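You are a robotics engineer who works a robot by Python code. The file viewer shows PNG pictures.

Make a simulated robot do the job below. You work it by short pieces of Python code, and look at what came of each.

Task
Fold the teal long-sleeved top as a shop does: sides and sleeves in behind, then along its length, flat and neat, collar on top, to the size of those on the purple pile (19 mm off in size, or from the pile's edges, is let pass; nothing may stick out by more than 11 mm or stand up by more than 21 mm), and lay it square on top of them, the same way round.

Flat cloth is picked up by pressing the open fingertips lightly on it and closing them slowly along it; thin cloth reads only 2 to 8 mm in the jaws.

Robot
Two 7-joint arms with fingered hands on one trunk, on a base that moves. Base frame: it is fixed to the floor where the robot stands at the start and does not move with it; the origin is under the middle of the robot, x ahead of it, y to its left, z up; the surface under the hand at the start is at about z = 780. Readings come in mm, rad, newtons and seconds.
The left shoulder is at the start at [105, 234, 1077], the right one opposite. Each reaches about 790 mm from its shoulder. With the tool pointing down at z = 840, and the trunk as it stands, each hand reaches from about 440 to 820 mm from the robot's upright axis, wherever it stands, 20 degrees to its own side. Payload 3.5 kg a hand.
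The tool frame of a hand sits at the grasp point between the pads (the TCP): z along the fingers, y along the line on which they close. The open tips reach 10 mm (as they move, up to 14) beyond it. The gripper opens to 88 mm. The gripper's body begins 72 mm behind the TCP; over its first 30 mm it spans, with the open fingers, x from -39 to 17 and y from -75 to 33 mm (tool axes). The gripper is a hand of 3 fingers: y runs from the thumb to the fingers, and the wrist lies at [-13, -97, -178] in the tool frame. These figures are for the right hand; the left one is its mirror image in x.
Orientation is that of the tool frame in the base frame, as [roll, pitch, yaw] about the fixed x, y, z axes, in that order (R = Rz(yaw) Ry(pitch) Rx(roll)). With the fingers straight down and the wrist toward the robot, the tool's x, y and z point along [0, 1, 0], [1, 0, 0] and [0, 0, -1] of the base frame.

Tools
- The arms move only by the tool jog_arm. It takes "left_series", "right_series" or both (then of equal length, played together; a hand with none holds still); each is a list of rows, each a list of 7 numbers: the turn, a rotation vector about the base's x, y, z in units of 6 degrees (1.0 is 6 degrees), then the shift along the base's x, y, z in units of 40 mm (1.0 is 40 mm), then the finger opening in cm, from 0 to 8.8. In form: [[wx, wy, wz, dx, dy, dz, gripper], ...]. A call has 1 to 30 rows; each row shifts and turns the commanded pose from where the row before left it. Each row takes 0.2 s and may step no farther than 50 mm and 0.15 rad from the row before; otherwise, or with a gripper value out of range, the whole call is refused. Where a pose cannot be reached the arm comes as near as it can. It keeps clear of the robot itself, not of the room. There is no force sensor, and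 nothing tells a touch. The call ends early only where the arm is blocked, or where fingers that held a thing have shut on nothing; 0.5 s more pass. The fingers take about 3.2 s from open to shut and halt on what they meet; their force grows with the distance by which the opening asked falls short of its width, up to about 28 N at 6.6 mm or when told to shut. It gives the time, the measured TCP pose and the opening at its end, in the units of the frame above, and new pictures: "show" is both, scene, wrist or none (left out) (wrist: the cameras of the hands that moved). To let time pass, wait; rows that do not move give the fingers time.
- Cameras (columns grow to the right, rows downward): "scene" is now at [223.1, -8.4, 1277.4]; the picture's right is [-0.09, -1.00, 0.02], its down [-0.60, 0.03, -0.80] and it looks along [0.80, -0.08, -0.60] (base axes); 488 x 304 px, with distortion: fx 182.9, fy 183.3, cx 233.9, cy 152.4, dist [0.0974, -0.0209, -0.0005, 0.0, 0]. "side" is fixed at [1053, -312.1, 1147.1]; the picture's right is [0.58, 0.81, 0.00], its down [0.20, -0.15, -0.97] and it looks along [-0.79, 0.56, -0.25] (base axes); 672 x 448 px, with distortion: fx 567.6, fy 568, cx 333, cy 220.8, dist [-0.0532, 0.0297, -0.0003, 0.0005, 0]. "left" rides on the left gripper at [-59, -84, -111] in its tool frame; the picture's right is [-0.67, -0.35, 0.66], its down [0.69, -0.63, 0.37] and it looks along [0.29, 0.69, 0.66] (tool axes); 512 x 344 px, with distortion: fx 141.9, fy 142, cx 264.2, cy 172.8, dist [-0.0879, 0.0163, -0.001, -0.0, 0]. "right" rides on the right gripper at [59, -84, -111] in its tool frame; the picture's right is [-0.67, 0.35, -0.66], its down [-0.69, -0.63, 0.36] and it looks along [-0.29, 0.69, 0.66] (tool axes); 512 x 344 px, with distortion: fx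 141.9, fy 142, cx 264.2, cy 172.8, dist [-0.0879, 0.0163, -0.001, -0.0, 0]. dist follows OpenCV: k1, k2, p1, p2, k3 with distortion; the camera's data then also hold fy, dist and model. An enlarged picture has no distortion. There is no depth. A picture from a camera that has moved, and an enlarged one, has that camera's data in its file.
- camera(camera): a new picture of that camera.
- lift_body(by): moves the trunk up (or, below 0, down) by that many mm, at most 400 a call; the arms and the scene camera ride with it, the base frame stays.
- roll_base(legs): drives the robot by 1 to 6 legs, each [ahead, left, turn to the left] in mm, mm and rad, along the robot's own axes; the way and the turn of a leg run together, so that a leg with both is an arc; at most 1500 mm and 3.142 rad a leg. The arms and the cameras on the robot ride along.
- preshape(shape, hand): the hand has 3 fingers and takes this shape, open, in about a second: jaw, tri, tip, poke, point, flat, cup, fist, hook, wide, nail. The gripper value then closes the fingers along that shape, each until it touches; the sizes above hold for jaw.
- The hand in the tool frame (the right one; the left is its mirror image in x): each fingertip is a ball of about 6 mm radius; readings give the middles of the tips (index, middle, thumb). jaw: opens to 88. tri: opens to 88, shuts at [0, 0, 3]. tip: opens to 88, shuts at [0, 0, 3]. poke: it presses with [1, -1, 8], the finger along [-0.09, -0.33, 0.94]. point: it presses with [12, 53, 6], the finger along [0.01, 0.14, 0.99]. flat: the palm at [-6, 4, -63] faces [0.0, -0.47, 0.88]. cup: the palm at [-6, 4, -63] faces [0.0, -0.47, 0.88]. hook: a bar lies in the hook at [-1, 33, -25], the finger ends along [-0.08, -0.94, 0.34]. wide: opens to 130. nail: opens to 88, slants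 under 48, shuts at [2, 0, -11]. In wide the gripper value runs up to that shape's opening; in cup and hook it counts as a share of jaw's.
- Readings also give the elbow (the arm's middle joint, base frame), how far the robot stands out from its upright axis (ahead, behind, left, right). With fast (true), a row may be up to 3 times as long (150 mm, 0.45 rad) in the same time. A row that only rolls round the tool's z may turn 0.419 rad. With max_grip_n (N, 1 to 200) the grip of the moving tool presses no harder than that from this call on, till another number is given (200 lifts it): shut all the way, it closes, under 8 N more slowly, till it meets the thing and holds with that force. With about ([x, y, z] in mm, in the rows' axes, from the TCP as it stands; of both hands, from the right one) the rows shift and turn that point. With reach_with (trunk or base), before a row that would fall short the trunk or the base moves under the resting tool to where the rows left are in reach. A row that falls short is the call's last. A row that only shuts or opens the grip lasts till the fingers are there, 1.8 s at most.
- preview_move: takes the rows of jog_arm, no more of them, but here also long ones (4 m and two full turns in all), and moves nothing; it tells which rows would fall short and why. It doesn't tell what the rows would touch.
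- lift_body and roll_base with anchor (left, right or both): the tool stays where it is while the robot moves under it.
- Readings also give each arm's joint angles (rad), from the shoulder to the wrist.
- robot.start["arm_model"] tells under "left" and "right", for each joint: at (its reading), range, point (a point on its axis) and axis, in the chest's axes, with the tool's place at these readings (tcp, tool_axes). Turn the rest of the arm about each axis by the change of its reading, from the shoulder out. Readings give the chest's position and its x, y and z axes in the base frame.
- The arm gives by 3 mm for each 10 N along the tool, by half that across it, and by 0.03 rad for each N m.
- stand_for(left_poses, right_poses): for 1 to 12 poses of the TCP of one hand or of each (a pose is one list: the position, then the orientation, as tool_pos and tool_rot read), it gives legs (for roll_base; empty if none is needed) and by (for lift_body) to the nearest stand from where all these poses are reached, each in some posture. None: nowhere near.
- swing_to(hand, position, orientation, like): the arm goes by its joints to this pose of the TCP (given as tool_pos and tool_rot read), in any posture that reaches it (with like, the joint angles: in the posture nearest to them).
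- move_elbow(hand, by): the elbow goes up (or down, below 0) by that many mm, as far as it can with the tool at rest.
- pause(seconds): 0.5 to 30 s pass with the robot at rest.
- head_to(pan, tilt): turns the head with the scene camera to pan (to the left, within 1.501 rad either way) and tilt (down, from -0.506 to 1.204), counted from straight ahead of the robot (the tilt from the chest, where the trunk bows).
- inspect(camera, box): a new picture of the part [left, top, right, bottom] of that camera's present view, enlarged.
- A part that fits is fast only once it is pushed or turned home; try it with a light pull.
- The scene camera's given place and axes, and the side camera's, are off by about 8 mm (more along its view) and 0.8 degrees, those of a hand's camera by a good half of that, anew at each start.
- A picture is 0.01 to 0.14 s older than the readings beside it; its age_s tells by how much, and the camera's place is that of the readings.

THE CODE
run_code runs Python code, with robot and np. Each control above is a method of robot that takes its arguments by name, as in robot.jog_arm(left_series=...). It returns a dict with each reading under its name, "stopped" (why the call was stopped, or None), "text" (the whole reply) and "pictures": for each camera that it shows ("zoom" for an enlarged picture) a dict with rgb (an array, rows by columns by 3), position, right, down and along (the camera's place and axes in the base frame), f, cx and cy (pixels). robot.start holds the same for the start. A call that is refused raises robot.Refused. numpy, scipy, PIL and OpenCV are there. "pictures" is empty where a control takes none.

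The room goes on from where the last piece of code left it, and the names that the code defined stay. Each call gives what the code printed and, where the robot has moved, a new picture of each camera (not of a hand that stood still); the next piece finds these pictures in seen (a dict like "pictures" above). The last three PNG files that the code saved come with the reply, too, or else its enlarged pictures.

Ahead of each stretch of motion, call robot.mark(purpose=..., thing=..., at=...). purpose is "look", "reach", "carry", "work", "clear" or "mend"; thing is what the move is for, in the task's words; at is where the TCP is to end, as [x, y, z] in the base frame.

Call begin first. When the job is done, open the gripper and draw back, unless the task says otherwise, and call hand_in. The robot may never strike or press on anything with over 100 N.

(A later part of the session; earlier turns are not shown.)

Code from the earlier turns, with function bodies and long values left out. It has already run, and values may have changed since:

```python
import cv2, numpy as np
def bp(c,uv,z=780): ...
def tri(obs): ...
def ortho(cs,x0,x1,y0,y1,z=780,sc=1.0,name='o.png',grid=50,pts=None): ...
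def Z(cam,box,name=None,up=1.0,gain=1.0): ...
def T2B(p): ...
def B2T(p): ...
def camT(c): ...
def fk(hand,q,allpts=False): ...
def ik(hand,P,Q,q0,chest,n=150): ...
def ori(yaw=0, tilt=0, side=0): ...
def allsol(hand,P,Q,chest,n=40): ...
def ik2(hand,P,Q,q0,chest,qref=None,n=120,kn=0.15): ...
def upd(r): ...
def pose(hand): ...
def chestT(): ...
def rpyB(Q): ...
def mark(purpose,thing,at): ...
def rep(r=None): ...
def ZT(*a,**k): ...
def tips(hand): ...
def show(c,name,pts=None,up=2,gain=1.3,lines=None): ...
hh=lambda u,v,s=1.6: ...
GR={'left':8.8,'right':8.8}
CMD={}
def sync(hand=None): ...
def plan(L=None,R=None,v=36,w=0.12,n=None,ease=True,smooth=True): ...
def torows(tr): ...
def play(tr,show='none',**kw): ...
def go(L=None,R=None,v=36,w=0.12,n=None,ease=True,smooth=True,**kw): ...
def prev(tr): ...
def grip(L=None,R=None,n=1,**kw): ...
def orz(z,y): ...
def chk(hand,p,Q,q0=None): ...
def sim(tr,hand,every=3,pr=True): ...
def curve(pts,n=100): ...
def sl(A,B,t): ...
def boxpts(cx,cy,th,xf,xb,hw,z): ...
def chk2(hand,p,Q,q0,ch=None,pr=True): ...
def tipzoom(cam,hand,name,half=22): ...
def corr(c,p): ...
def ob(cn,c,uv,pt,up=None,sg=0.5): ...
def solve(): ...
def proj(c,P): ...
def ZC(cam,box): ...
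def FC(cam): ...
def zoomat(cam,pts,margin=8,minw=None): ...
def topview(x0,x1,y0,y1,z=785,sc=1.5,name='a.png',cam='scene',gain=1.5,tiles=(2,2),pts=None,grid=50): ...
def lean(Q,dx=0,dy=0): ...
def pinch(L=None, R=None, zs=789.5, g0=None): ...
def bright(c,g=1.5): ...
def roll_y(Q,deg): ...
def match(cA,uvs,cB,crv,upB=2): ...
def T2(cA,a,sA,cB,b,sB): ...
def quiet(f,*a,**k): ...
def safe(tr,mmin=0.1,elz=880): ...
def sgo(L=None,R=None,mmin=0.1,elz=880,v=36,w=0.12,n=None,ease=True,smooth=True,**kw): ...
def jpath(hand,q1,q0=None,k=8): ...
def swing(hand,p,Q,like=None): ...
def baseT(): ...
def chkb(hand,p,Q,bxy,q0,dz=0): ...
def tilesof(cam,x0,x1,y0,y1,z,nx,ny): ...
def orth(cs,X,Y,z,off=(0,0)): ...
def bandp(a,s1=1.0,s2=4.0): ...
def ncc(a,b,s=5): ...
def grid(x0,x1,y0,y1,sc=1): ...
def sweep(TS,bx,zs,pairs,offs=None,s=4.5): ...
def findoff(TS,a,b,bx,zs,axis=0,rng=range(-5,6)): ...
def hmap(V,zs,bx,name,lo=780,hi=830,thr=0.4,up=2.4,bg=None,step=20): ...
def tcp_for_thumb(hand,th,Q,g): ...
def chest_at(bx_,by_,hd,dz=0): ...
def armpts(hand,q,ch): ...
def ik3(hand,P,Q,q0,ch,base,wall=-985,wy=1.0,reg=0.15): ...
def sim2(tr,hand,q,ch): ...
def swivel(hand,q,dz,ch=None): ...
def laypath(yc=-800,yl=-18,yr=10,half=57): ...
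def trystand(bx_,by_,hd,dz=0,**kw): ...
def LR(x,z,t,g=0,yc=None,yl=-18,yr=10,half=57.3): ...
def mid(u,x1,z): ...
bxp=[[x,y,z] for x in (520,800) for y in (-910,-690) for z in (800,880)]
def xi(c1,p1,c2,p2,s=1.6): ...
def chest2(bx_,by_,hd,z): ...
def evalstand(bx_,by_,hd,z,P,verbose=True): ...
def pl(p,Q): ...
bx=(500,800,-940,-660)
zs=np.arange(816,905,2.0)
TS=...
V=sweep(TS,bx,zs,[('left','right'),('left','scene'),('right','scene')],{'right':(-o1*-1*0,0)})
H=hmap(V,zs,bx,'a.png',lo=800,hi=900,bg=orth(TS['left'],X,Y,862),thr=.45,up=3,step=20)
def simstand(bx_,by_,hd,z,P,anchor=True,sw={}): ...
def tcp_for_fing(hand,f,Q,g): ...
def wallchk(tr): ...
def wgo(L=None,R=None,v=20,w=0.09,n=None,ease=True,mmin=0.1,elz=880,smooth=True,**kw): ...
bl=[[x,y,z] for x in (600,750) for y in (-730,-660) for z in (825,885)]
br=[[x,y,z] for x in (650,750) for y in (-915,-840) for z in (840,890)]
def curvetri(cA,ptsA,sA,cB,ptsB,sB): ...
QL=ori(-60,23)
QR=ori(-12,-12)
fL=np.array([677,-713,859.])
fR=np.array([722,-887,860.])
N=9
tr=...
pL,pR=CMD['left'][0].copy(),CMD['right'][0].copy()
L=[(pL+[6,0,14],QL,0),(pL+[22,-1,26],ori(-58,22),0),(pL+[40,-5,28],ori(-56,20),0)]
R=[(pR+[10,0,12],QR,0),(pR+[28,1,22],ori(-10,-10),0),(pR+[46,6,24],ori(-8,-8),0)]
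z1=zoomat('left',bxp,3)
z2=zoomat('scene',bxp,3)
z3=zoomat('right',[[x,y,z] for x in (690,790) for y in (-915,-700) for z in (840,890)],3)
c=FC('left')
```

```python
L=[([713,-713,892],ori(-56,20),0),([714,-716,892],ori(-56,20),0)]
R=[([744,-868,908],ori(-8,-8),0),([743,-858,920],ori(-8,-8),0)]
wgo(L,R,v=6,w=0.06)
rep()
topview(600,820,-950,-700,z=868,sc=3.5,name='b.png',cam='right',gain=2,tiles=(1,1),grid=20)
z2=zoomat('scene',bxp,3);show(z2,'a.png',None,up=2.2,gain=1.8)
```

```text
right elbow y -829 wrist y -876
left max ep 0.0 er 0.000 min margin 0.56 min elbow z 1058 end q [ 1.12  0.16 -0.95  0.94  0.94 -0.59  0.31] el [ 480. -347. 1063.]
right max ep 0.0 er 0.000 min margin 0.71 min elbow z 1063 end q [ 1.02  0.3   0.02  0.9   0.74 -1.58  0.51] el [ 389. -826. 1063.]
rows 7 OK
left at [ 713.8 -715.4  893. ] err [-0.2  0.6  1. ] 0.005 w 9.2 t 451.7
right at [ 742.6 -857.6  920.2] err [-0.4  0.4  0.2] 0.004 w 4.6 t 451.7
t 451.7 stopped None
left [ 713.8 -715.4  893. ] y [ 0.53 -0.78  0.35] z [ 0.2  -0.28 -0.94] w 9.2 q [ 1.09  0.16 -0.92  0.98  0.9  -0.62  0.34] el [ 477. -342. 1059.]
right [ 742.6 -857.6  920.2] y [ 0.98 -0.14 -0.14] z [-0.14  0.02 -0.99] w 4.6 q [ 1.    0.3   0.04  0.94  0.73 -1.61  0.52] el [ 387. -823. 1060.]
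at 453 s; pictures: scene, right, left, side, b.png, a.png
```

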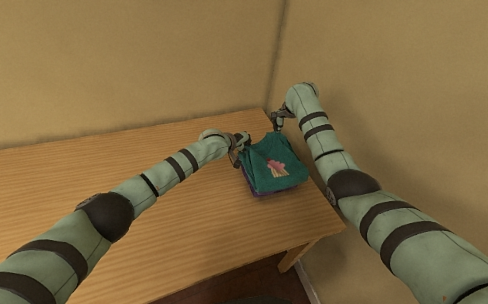

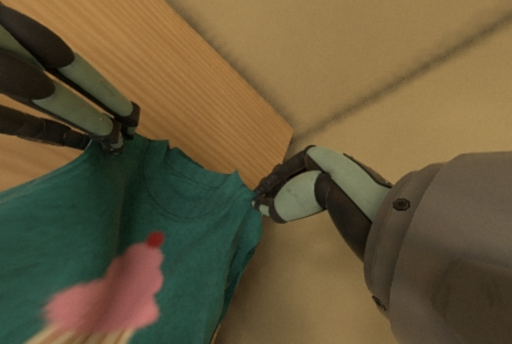

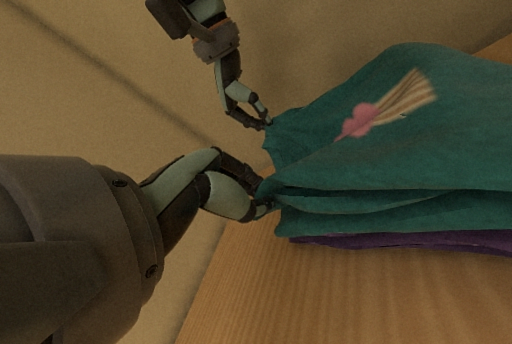

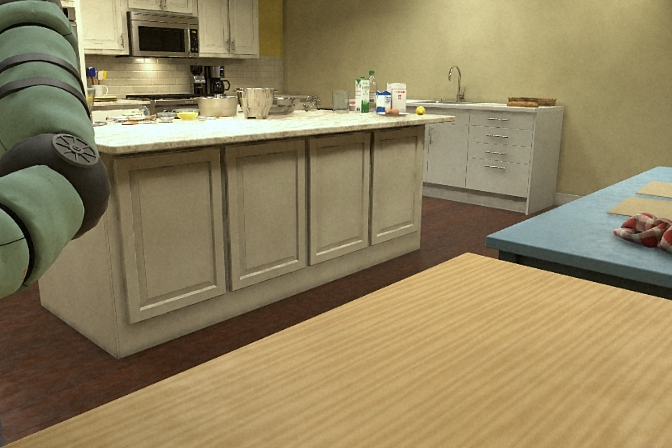

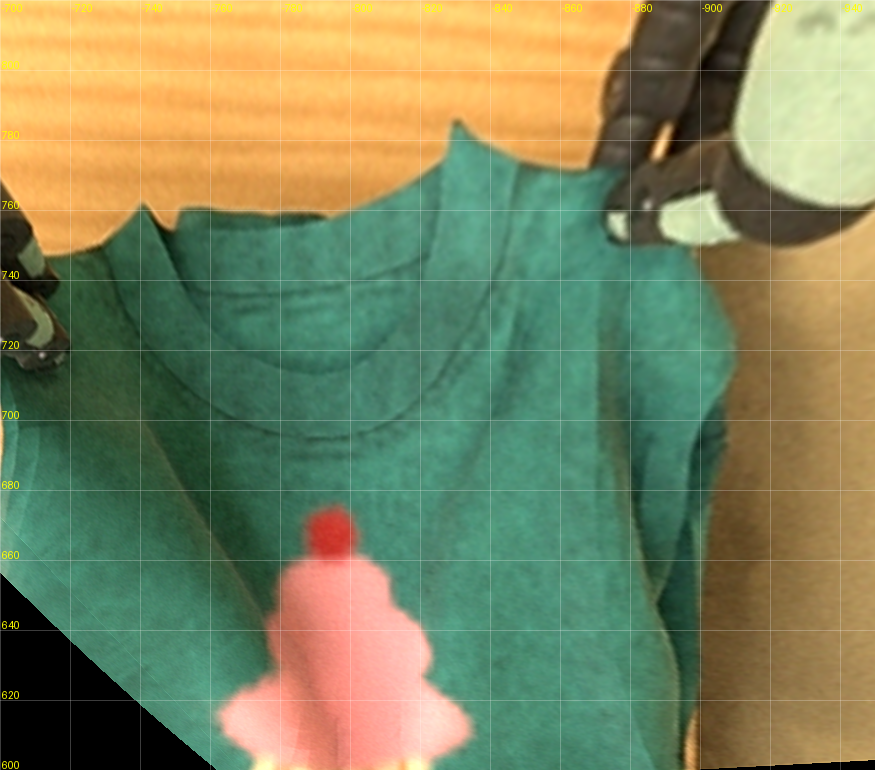

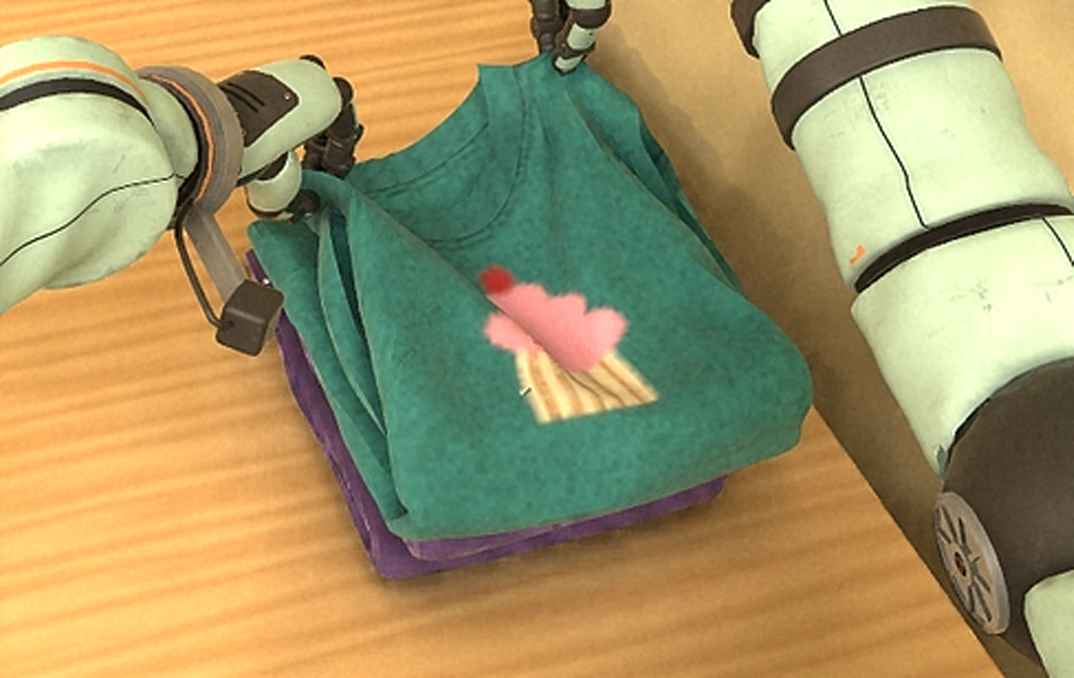

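```python
cr=FC('right')
def tri_o(cO,P,cB,uv,s):
    a=proj(cO,np.array([P],float))[0];X,e=tri([(cO,a),(cB,hh(uv[0],uv[1],s))]);print(P,uv,X.round(1),np.round(e,1));return X
tri_o(cr,(720,-910,868),z2,(640,107),2.2)
tri_o(cr,(695,-907,868),z2,(668,155),2.2)
tri_o(cr,(785,-830,868),z2,(478,65),2.2)
z3=zoomat('right',[[x,y,z] for x in (620,770) for y in (-915,-860) for z in (840,920)],3);show(z3,'a.png',None,up=2,gain=2)
z4=zoomat('scene',[[x,y,z] for x in (620,770) for y in (-915,-860) for z in (840,920)],3);show(z4,'b.png',None,up=2,gain=2)
```

```text
(720, -910, 868) (640, 107) [ 712.6 -886.2  904.1] [1. 1.]
(695, -907, 868) (668, 155) [ 693.8 -896.4  885.4] [1. 1.]
(785, -830, 868) (478, 65) [ 762.6 -820.9  906.7] [0.3 0.3]
at 457 s; pictures: a.png, b.png
```

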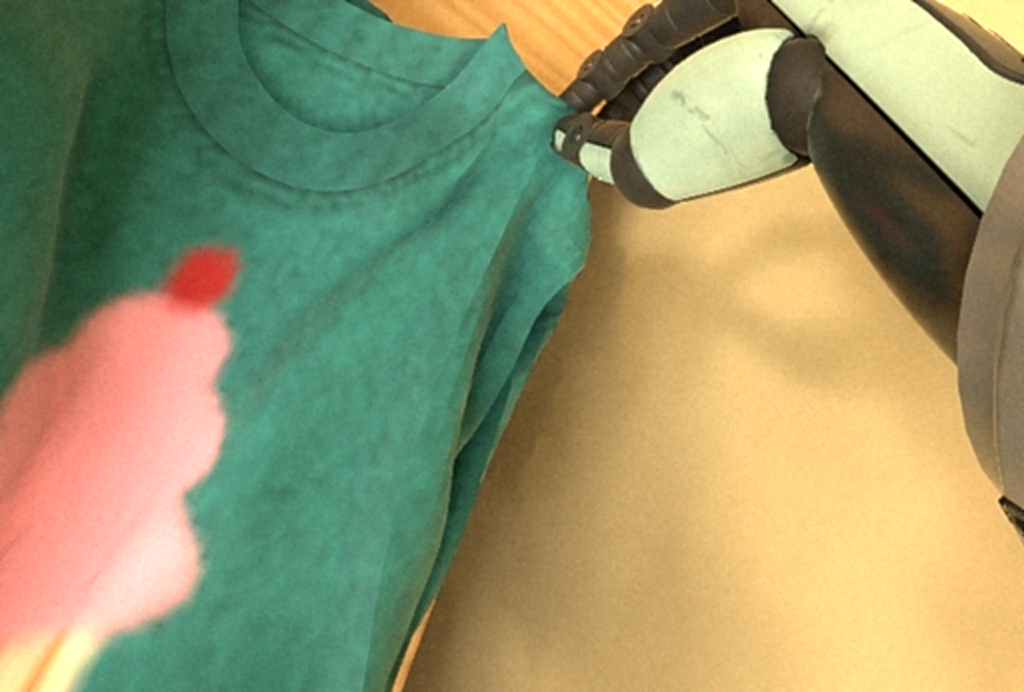

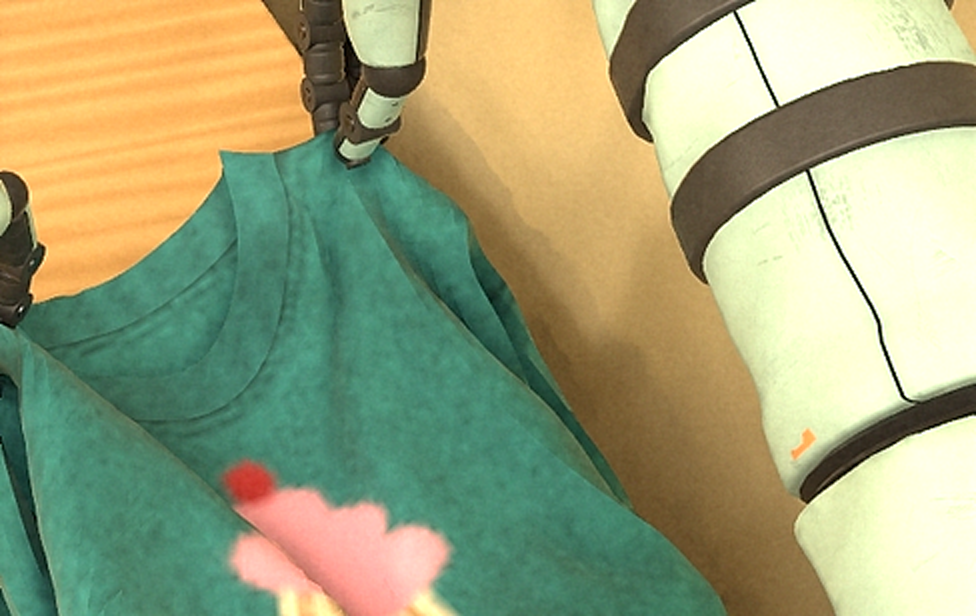

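```python
mark('work','collar half of the teal top',[718,-716,864])
L=[([716,-720,882],ori(-58,26),0),([717,-722,872],ori(-60,32),0),([718,-717,864],ori(-62,38),0)]
R=[([746,-857,897],ori(-8,-8),0),([749,-858,877],ori(-8,-10),0),([751,-870,865],ori(-8,-12),0)]
wgo(L,R,v=7,w=0.06)
rep()
topview(600,820,-950,-680,z=860,sc=3.2,name='b.png',cam='right',gain=2,tiles=(1,1),grid=20)
z2=zoomat('scene',bxp,3);show(z2,'a.png',None,up=2.2,gain=1.8)
z1=zoomat('left',bxp,3);show(z1,'c.png',None,up=2,gain=2.3)
```

```text
right elbow y -824 wrist y -874
left max ep 0.0 er 0.000 min margin 0.55 min elbow z 1054 end q [ 1.25  0.21 -1.6   0.78  1.25  0.29  0.07] el [ 492. -347. 1086.]
right max ep 0.0 er 0.000 min margin 0.35 min elbow z 1062 end q [ 1.19  0.31 -0.04  0.38  0.7  -1.24  0.3 ] el [ 415. -815. 1110.]
rows 11 OK
left at [ 717.2 -717.1  864.9] err [-0.8 -0.1  0.9] 0.003 w 9.2 t 461.2
right at [ 749.7 -869.5  864.9] err [-1.3  0.5 -0.1] 0.005 w 4.6 t 461.2
t 461.2 stopped None
left [ 717.2 -717.1  864.9] y [ 0.37 -0.7   0.61] z [ 0.29 -0.54 -0.79] w 9.2 q [ 1.21  0.23 -1.49  0.83  1.22  0.22  0.02] el [ 490. -337. 1079.]
right [ 749.7 -869.5  864.9] y [ 0.97 -0.14 -0.21] z [-0.21  0.03 -0.98] w 4.6 q [ 1.13  0.31 -0.01  0.51  0.69 -1.32  0.34] el [ 407. -818. 1094.]
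at 463 s; pictures: scene, right, left, side, b.png, a.png, c.png
```

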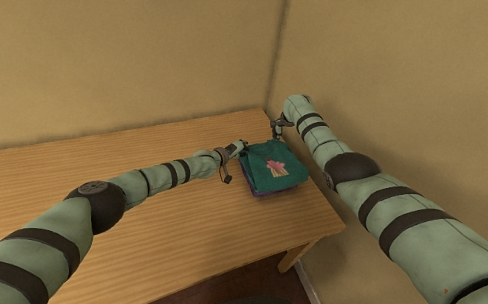

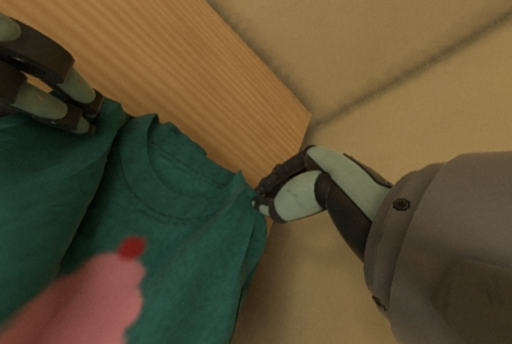

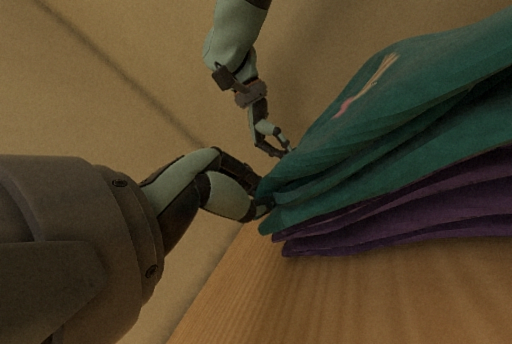

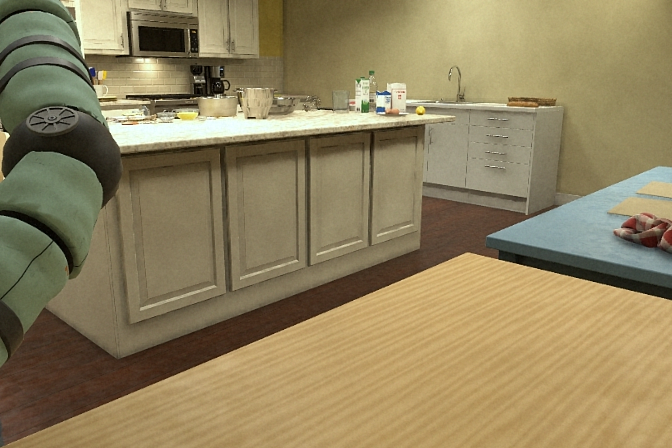

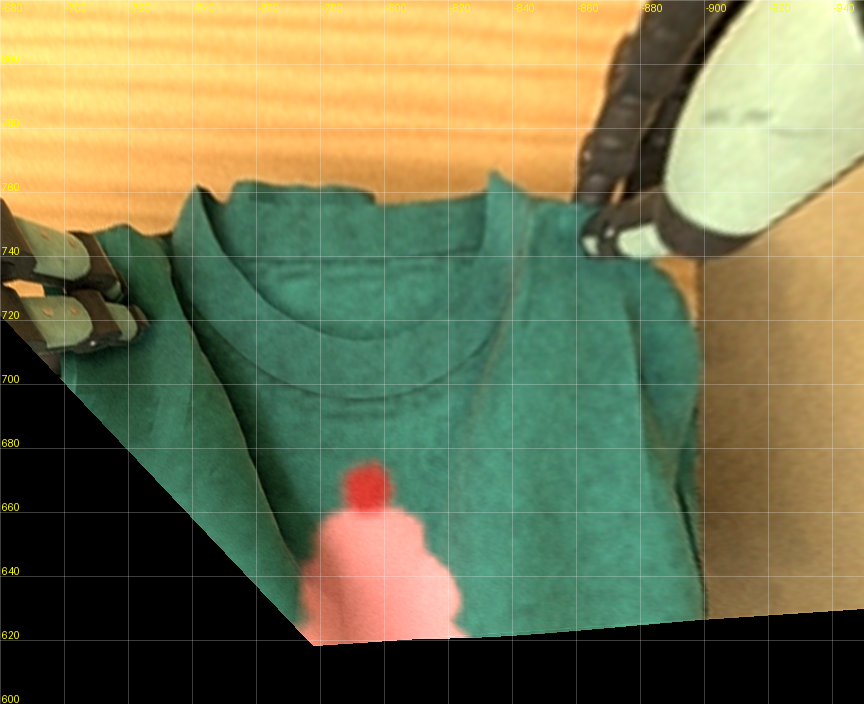

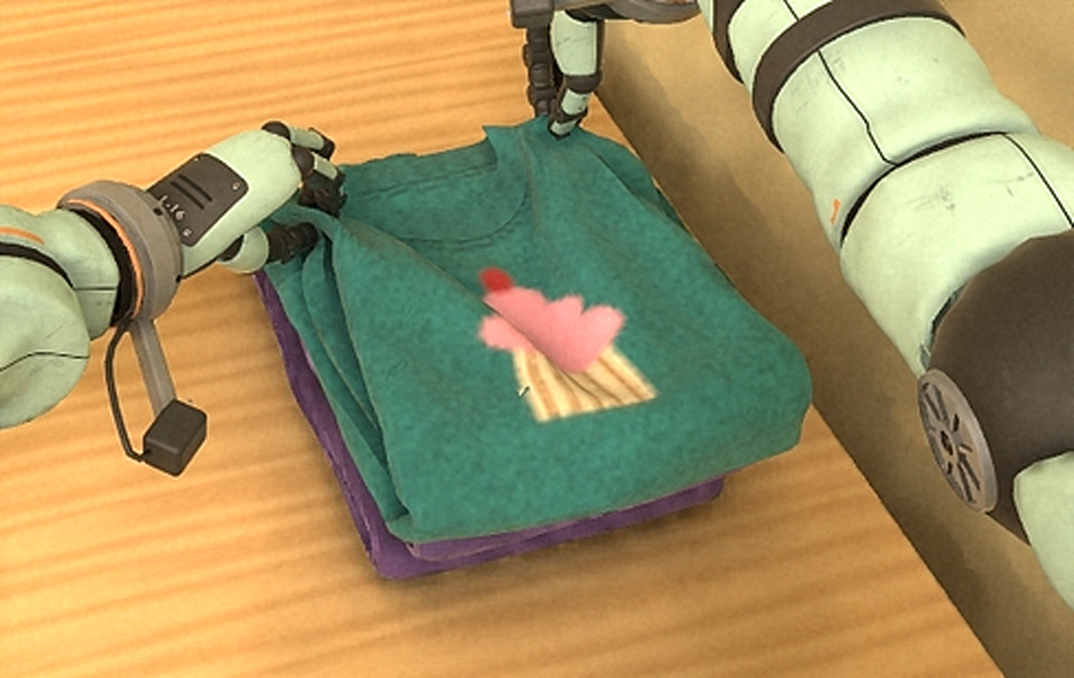

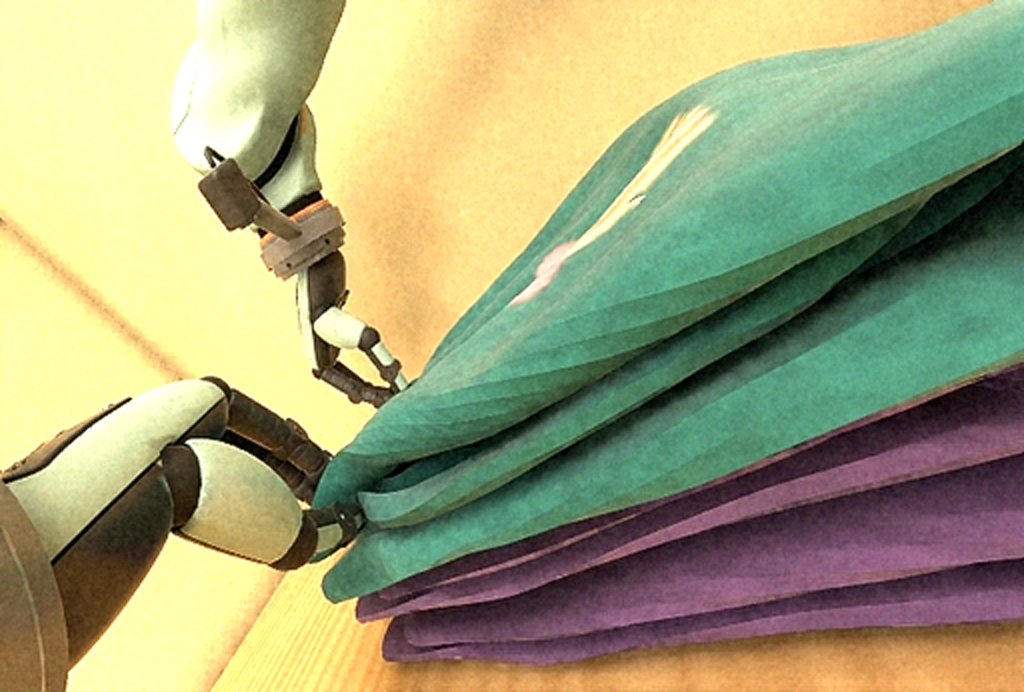

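```python
mark('clear','collar half of the teal top',[640,-705,975])
QL2=ori(-62,38);th=tips('left')[2];print(th)
pL1=tcp_for_thumb('left',th+[0,2,0],QL2,2.6)
wgo([(pL1,QL2,2.6)],[([751,-870,868],ori(-8,-10),3.2)],n=5,ease=False)
out=np.array([-np.cos(np.radians(62)),np.sin(np.radians(62)),0])
L=[(pL1+out*24+[0,0,5],QL2,3.0),(pL1+out*42+[0,0,40],ori(-50,28),3.0),([640,-700,975],ori(-20,6),3.0)]
R=[([750,-870,886],ori(-8,-6),3.2),([730,-874,925],ori(-5,0),3.0),([640,-886,975],ori(0,4),3.0)]
wgo(L,R,v=[9,16,22],w=0.11)
rep()
def measure(z=862,names=('a.png','b.png','c.png'),lo=800,hi=900):
    global TS,V,H
    TS={'scene':tilesof('scene',*bx,(830,880),2,2),'left':tilesof('left',*bx,(840,880),3,3),'right':tilesof('right',*bx,(840,880),3,3)}
    print({k:v[0]['position'].round() for k,v in TS.items()})
    V=sweep(TS,bx,zs,[('left','right'),('left','scene'),('right','scene')],{})
    X,Y=grid(*bx)
    H=hmap(V,zs,bx,names[0],lo=lo,hi=hi,bg=orth(TS['left'],X,Y,z),thr=.45,up=3,step=20)
    ortho([dict(c,rgb=np.clip(c['rgb']*2.3,0,255).astype(np.uint8)) for c in TS['left']],*bx,z=z,sc=3,name=names[1],grid=20)
    ortho([dict(c,rgb=np.clip(c['rgb']*2.0,0,255).astype(np.uint8)) for c in TS['right']],*bx,z=z,sc=3,name=names[2],grid=20)
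measure()
```

```text
[ 714.29 -714.27  862.03]
right elbow y -820 wrist y -874
left max ep 0.0 er 0.000 min margin 0.60 min elbow z 1084 end q [ 1.26  0.2  -1.56  0.76  1.2   0.25  0.12] el [ 492. -351. 1089.]
right max ep 0.0 er 0.000 min margin 0.39 min elbow z 1088 end q [ 1.11  0.31 -0.02  0.55  0.69 -1.29  0.34] el [ 404. -820. 1088.]
rows 5 OK
left at [ 720.1 -724.9  875.7] err [-0.9  0.2  0.5] 0.004 w 25.9 t 464.9
right at [ 749.8 -869.3  868.1] err [-1.2  0.7  0.1] 0.002 w 31.6 t 464.9
right elbow y -866 wrist y -899
left max ep 0.0 er 0.000 min margin 0.11 min elbow z 983 end q [ 0.9  -0.29 -0.39  1.35  0.32 -1.79  1.11] el [ 393. -433. 1018.]
right max ep 0.0 er 0.000 min margin 0.55 min elbow z 984 end q [ 0.63  0.39  0.15  1.7   1.04 -1.88  0.53] el [ 296. -866.  984.]
rows 13 OK
left at [ 639.3 -699.5  975.2] err [-0.7  0.5  0.2] 0.005 w 29.4 t 469.1
right at [ 639.7 -885.5  975.2] err [-0.3  0.5  0.2] 0.004 w 30.5 t 469.1
t 469.1 stopped None
left [ 639.3 -699.5  975.2] y [ 0.93 -0.34  0.1 ] z [ 0.1  -0.03 -0.99] w 29.4 q [ 0.98 -0.15 -0.56  1.37  0.52 -1.85  1.3 ] el [ 422. -409. 1029.]
right [ 639.7 -885.5  975.2] y [ 1.   -0.    0.07] z [ 0.07 -0.   -1.  ] w 30.5 q [ 0.63  0.36  0.18  1.72  1.03 -1.91  0.52] el [ 296. -857.  982.]
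{'scene': array([ 269., -528., 1402.]), 'left': array([ 524., -725., 1079.]), 'right': array([ 547., -824., 1084.])}
at 469 s; pictures: scene, right, left, side, a.png, b.png, c.png
```

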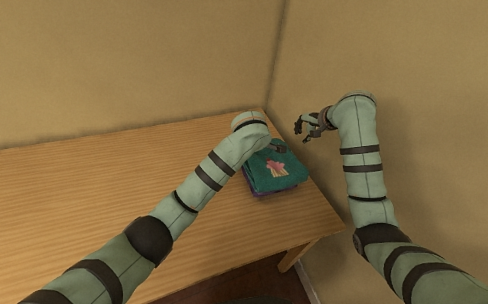

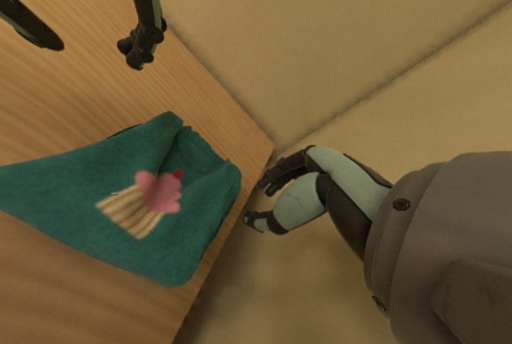

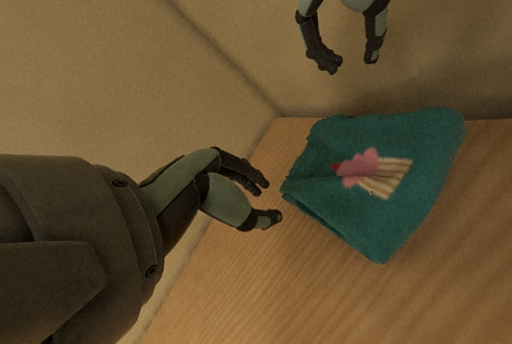

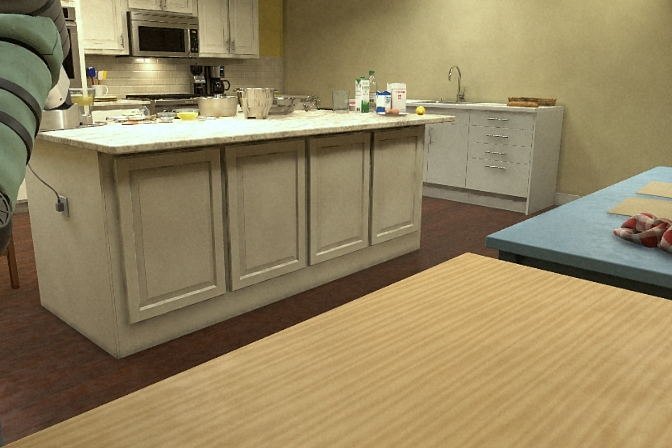

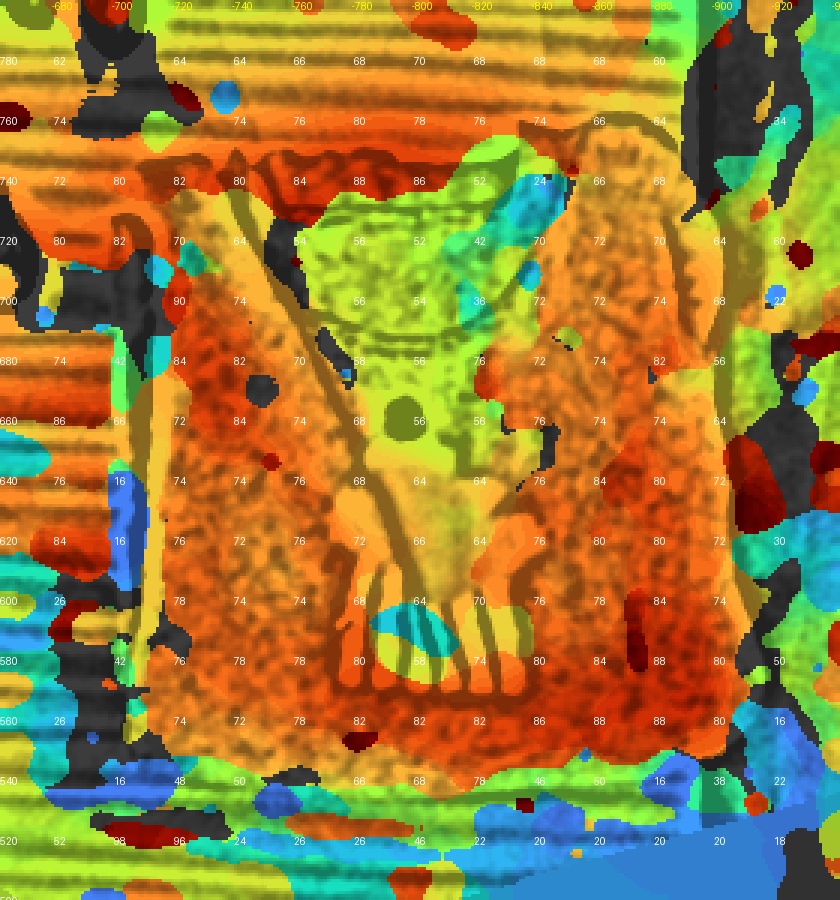

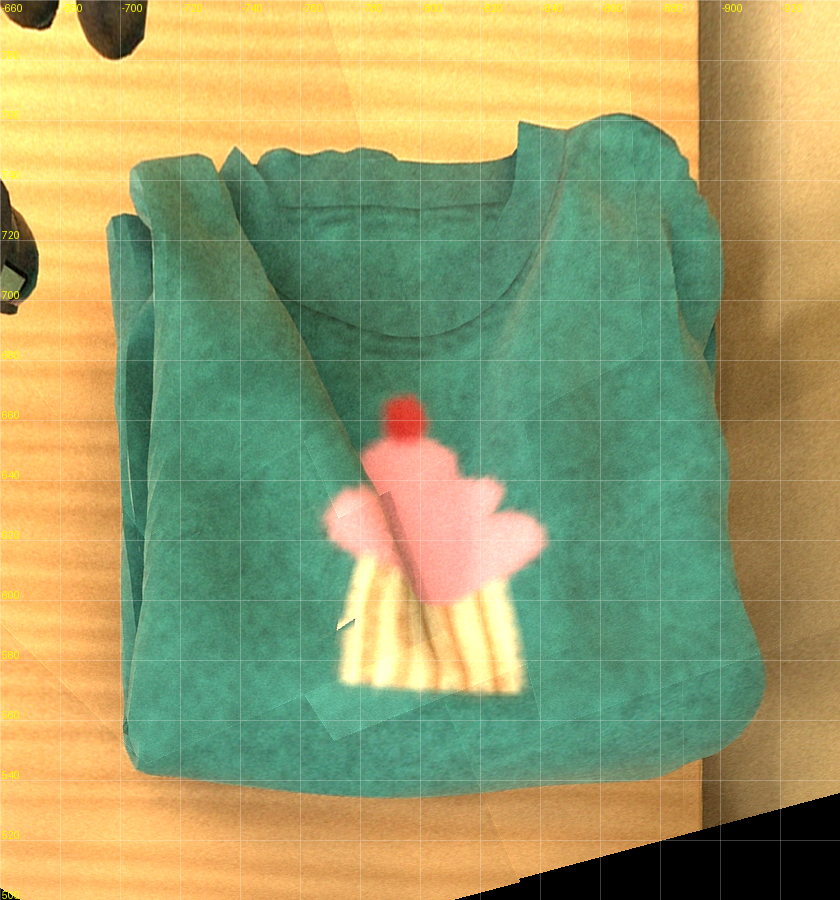

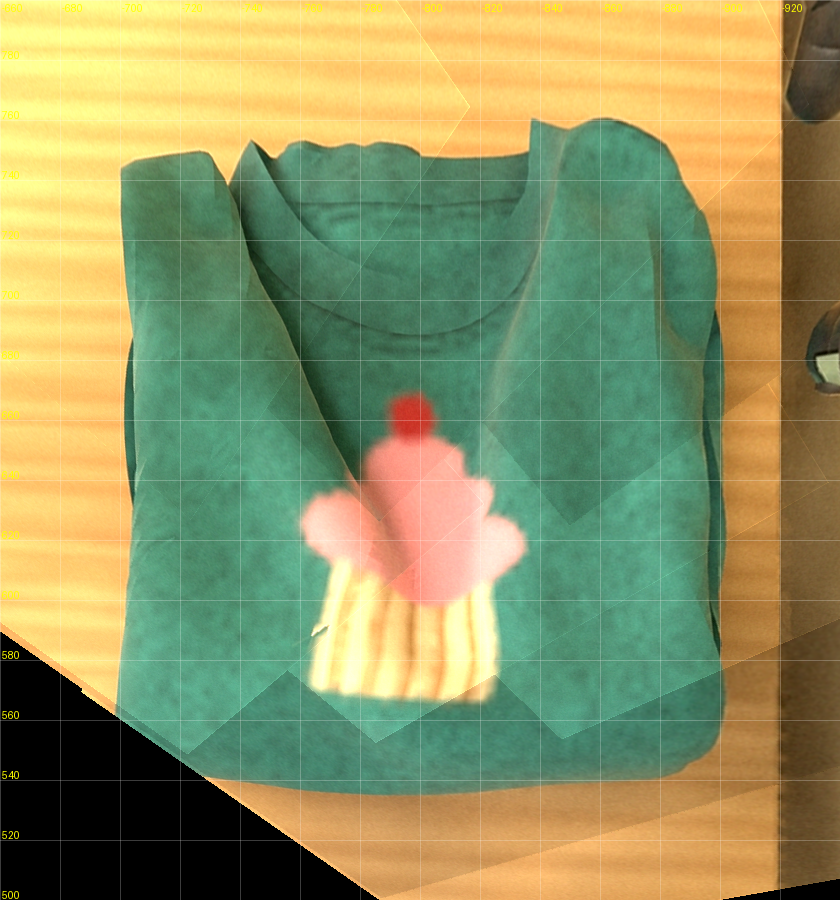

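```python
mark('work','teal long-sleeved top',[580,-728,815])
r=upd(robot.preshape(shape='flat',hand='left'));r=upd(robot.preshape(shape='flat',hand='right'));sync()
print(r['text'][:1500])
print(r['left_fingertips'],r['right_fingertips'],r['left_width'],r['right_width'])
cl=FC('left');cr=FC('right');show(cl,'a.png',None,up=2,gain=2.2);show(cr,'b.png',None,up=2,gain=2)
z2=zoomat('scene',[[x,y,z] for x in (520,760) for y in (-930,-660) for z in (830,1120)],3);show(z2,'c.png',None,up=2.2,gain=1.5)
```

```text
t: 470.9
left_tool_pos: [767.4, -556.2, 975.5]
left_tool_rot: [3.039, -0.005, 1.425]
left_width: 0.0
left_shape: flat
left_fingertips: [[-10.4, 81.7, -19.2], [9.3, 88.2, -15.1], [-35.1, 46.8, -38.7]]
left_joint angles: [0.976, -0.154, -0.555, 1.37, 0.517, -1.852, 1.293]
left_elbow: [497.0, -315.0, 1029.0]
right_tool_pos: [804.9, -738.5, 975.3]
right_tool_rot: [3.074, 0.003, 1.771]
right_width: 80.7
right_shape: flat
right_fingertips: [[8.5, 76.7, -16.1], [-9.0, 86.4, -13.2], [38.9, 43.1, -38.2]]
right_joint angles: [0.627, 0.36, 0.178, 1.716, 1.028, -1.913, 0.524]
right_elbow: [463.0, -780.0, 982.0]
trunk travel left (down, up): [-283.0, 172.0]
robot x, y, heading: [226.8, -457.3, 0.015]
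stands out: [670.0, 260.0, 310.0, 390.0]
chest position: [227.3, -457.8, 1206.6]
chest axes: [[0.9964, 0.0195, -0.0829], [-0.0195, 0.9998, 0.0013], [0.0829, 0.0003, 0.9966]]
head pan, tilt: [-0.119, 0.749]
[[-10.4, 81.7, -19.2], [9.3, 88.2, -15.1], [-35.1, 46.8, -38.7]] [[8.5, 76.7, -16.1], [-9.0, 86.4, -13.2], [38.9, 43.1, -38.2]] 0.0 80.7
at 471 s; pictures: scene, right, left, side, a.png, b.png, c.png
```

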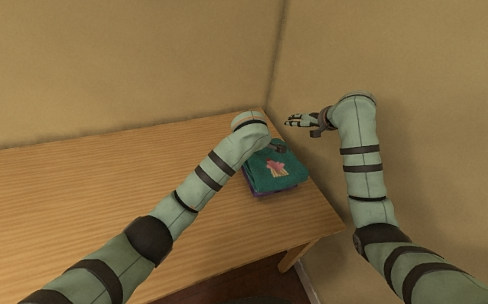

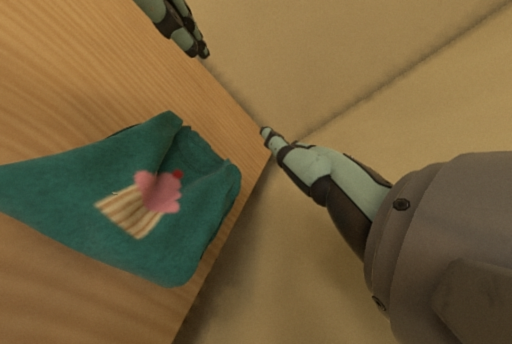

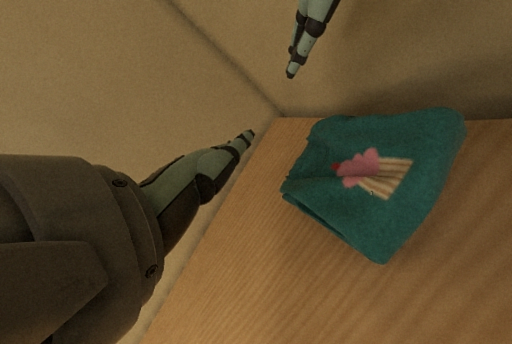

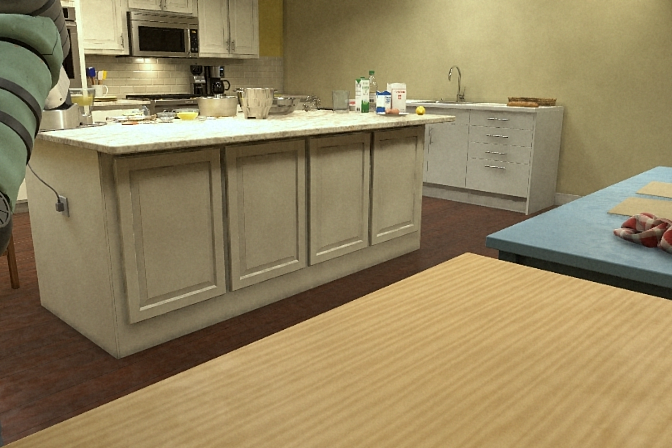

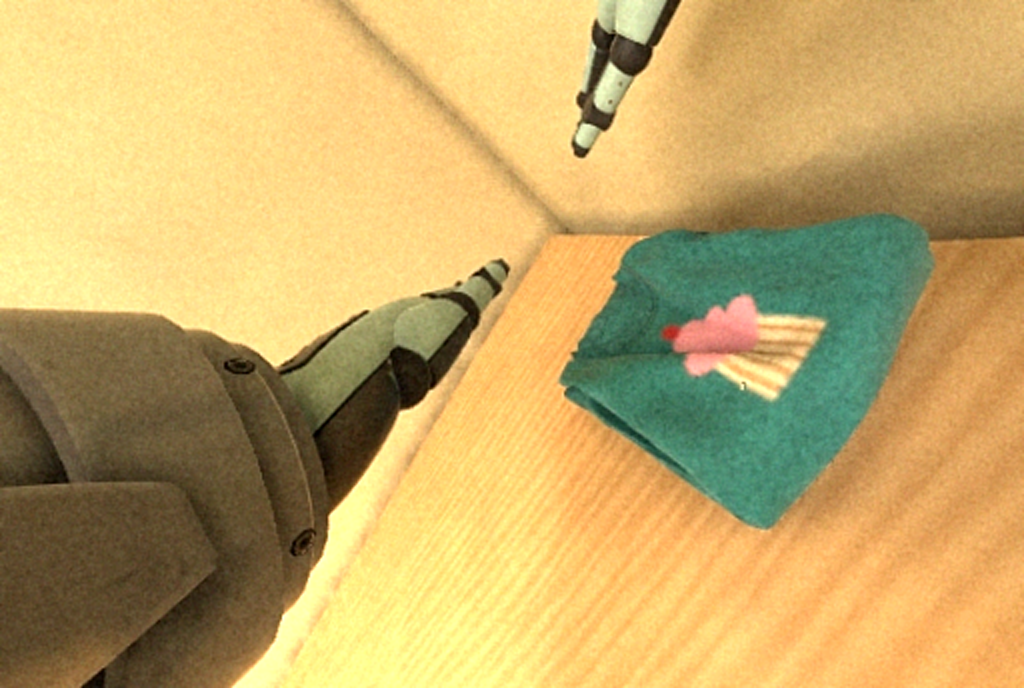

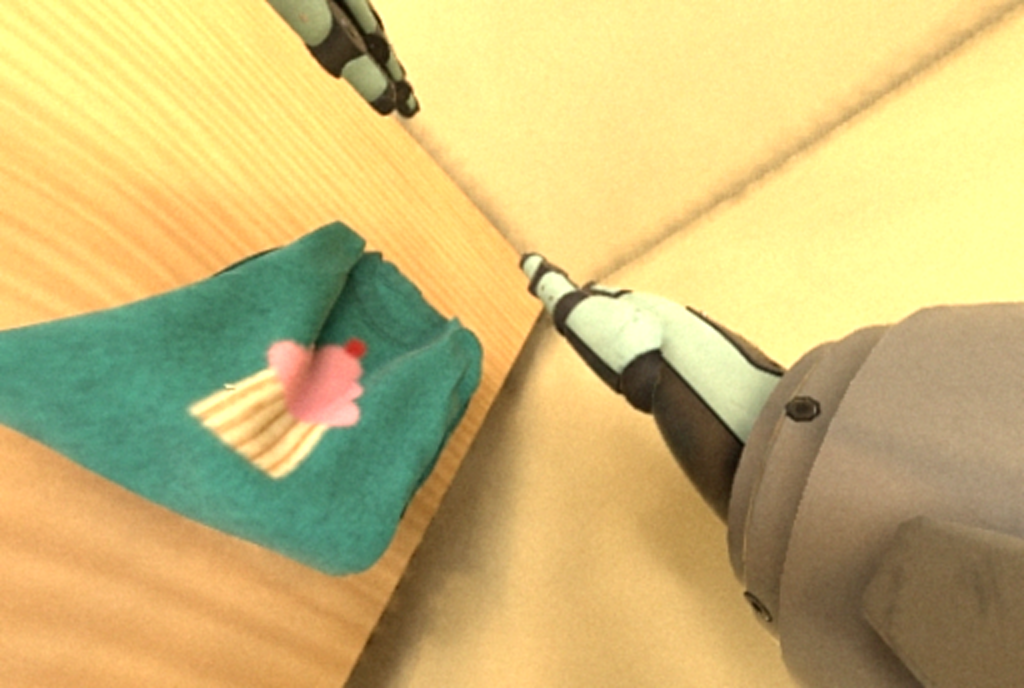

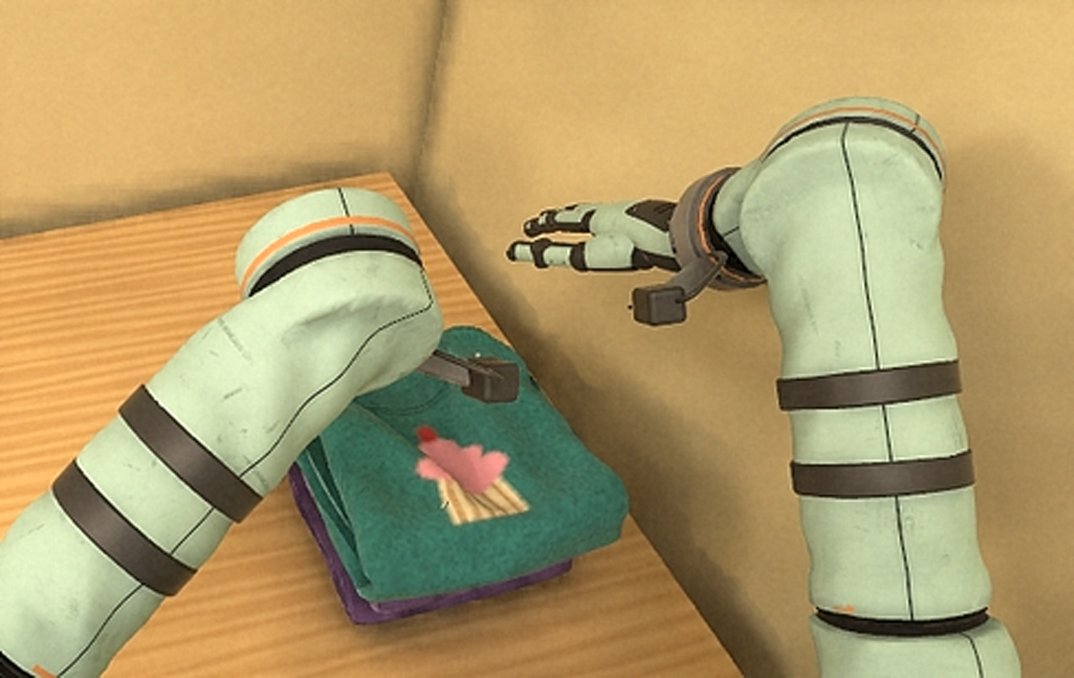

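```python
GR['left']=8.8;GR['right']=8.8
def FP(tip,yaw,t,side=0):
    Q=ori(yaw,t,side);return (np.array(tip,float)-Q@np.array([0,85,-17.]),Q,8.8)
yl,yr=-14,2
mark('work','teal long-sleeved top',FP([612,-738,854],yl,25)[0])
L=[FP([640,-738,945],yl,18),FP([612,-738,900],yl,25),FP([612,-738,854],yl,25)]
R=[FP([640,-876,945],yr,18),FP([612,-876,900],yr,25),FP([612,-875,856],yr,25)]
wgo(L,R,v=[24,18,9],w=0.1)
rep();print(tips('left'),tips('right'))
z2=zoomat('scene',[[x,y,z] for x in (450,780) for y in (-930,-660) for z in (800,900)],3);show(z2,'a.png',None,up=2.2,gain=1.7)
cl=FC('left');cr=FC('right');show(cl,'b.png',None,up=2,gain=2.2);show(cr,'c.png',None,up=2,gain=2)
```

```text
right elbow y -859 wrist y -897
left max ep 0.0 er 0.000 min margin 0.26 min elbow z 973 end q [ 0.77 -0.13 -1.27  1.19 -0.02 -1.57  2.01] el [ 375. -387.  975.]
right max ep 0.0 er 0.000 min margin 0.53 min elbow z 912 end q [-0.03  0.26  0.12  1.79  0.88 -0.8  -0.25] el [ 104. -817.  912.]
rows 15 OK
left at [ 543.6 -721.   803.2] err [-0.6  0.1  0.5] 0.012 w 0.0 t 474.4
right at [ 541.1 -877.   805.9] err [-1.1  0.4  1.2] 0.005 w 80.7 t 474.4
t 474.4 stopped None
left [ 543.6 -721.   803.2] y [ 0.88 -0.21  0.43] z [ 0.42 -0.11 -0.9 ] w 0.0 q [ 1.   -0.09 -1.53  1.2   0.3  -1.68  2.3 ] el [ 418. -396. 1015.]
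right [ 541.1 -877.   805.9] y [0.9  0.03 0.43] z [ 0.43  0.02 -0.9 ] w 80.7 q [-0.03  0.22  0.17  1.8   0.92 -0.84 -0.3 ] el [ 105. -803.  911.]
[[ 603.59 -744.96  857.45]
 [ 617.05 -729.24  857.4 ]
 [ 560.5  -760.18  860.48]] [[ 604.87 -865.24  859.86]
 [ 614.95 -883.49  858.81]
 [ 566.36 -843.23  862.98]]
at 474 s; pictures: scene, right, left, side, a.png, b.png, c.png
```

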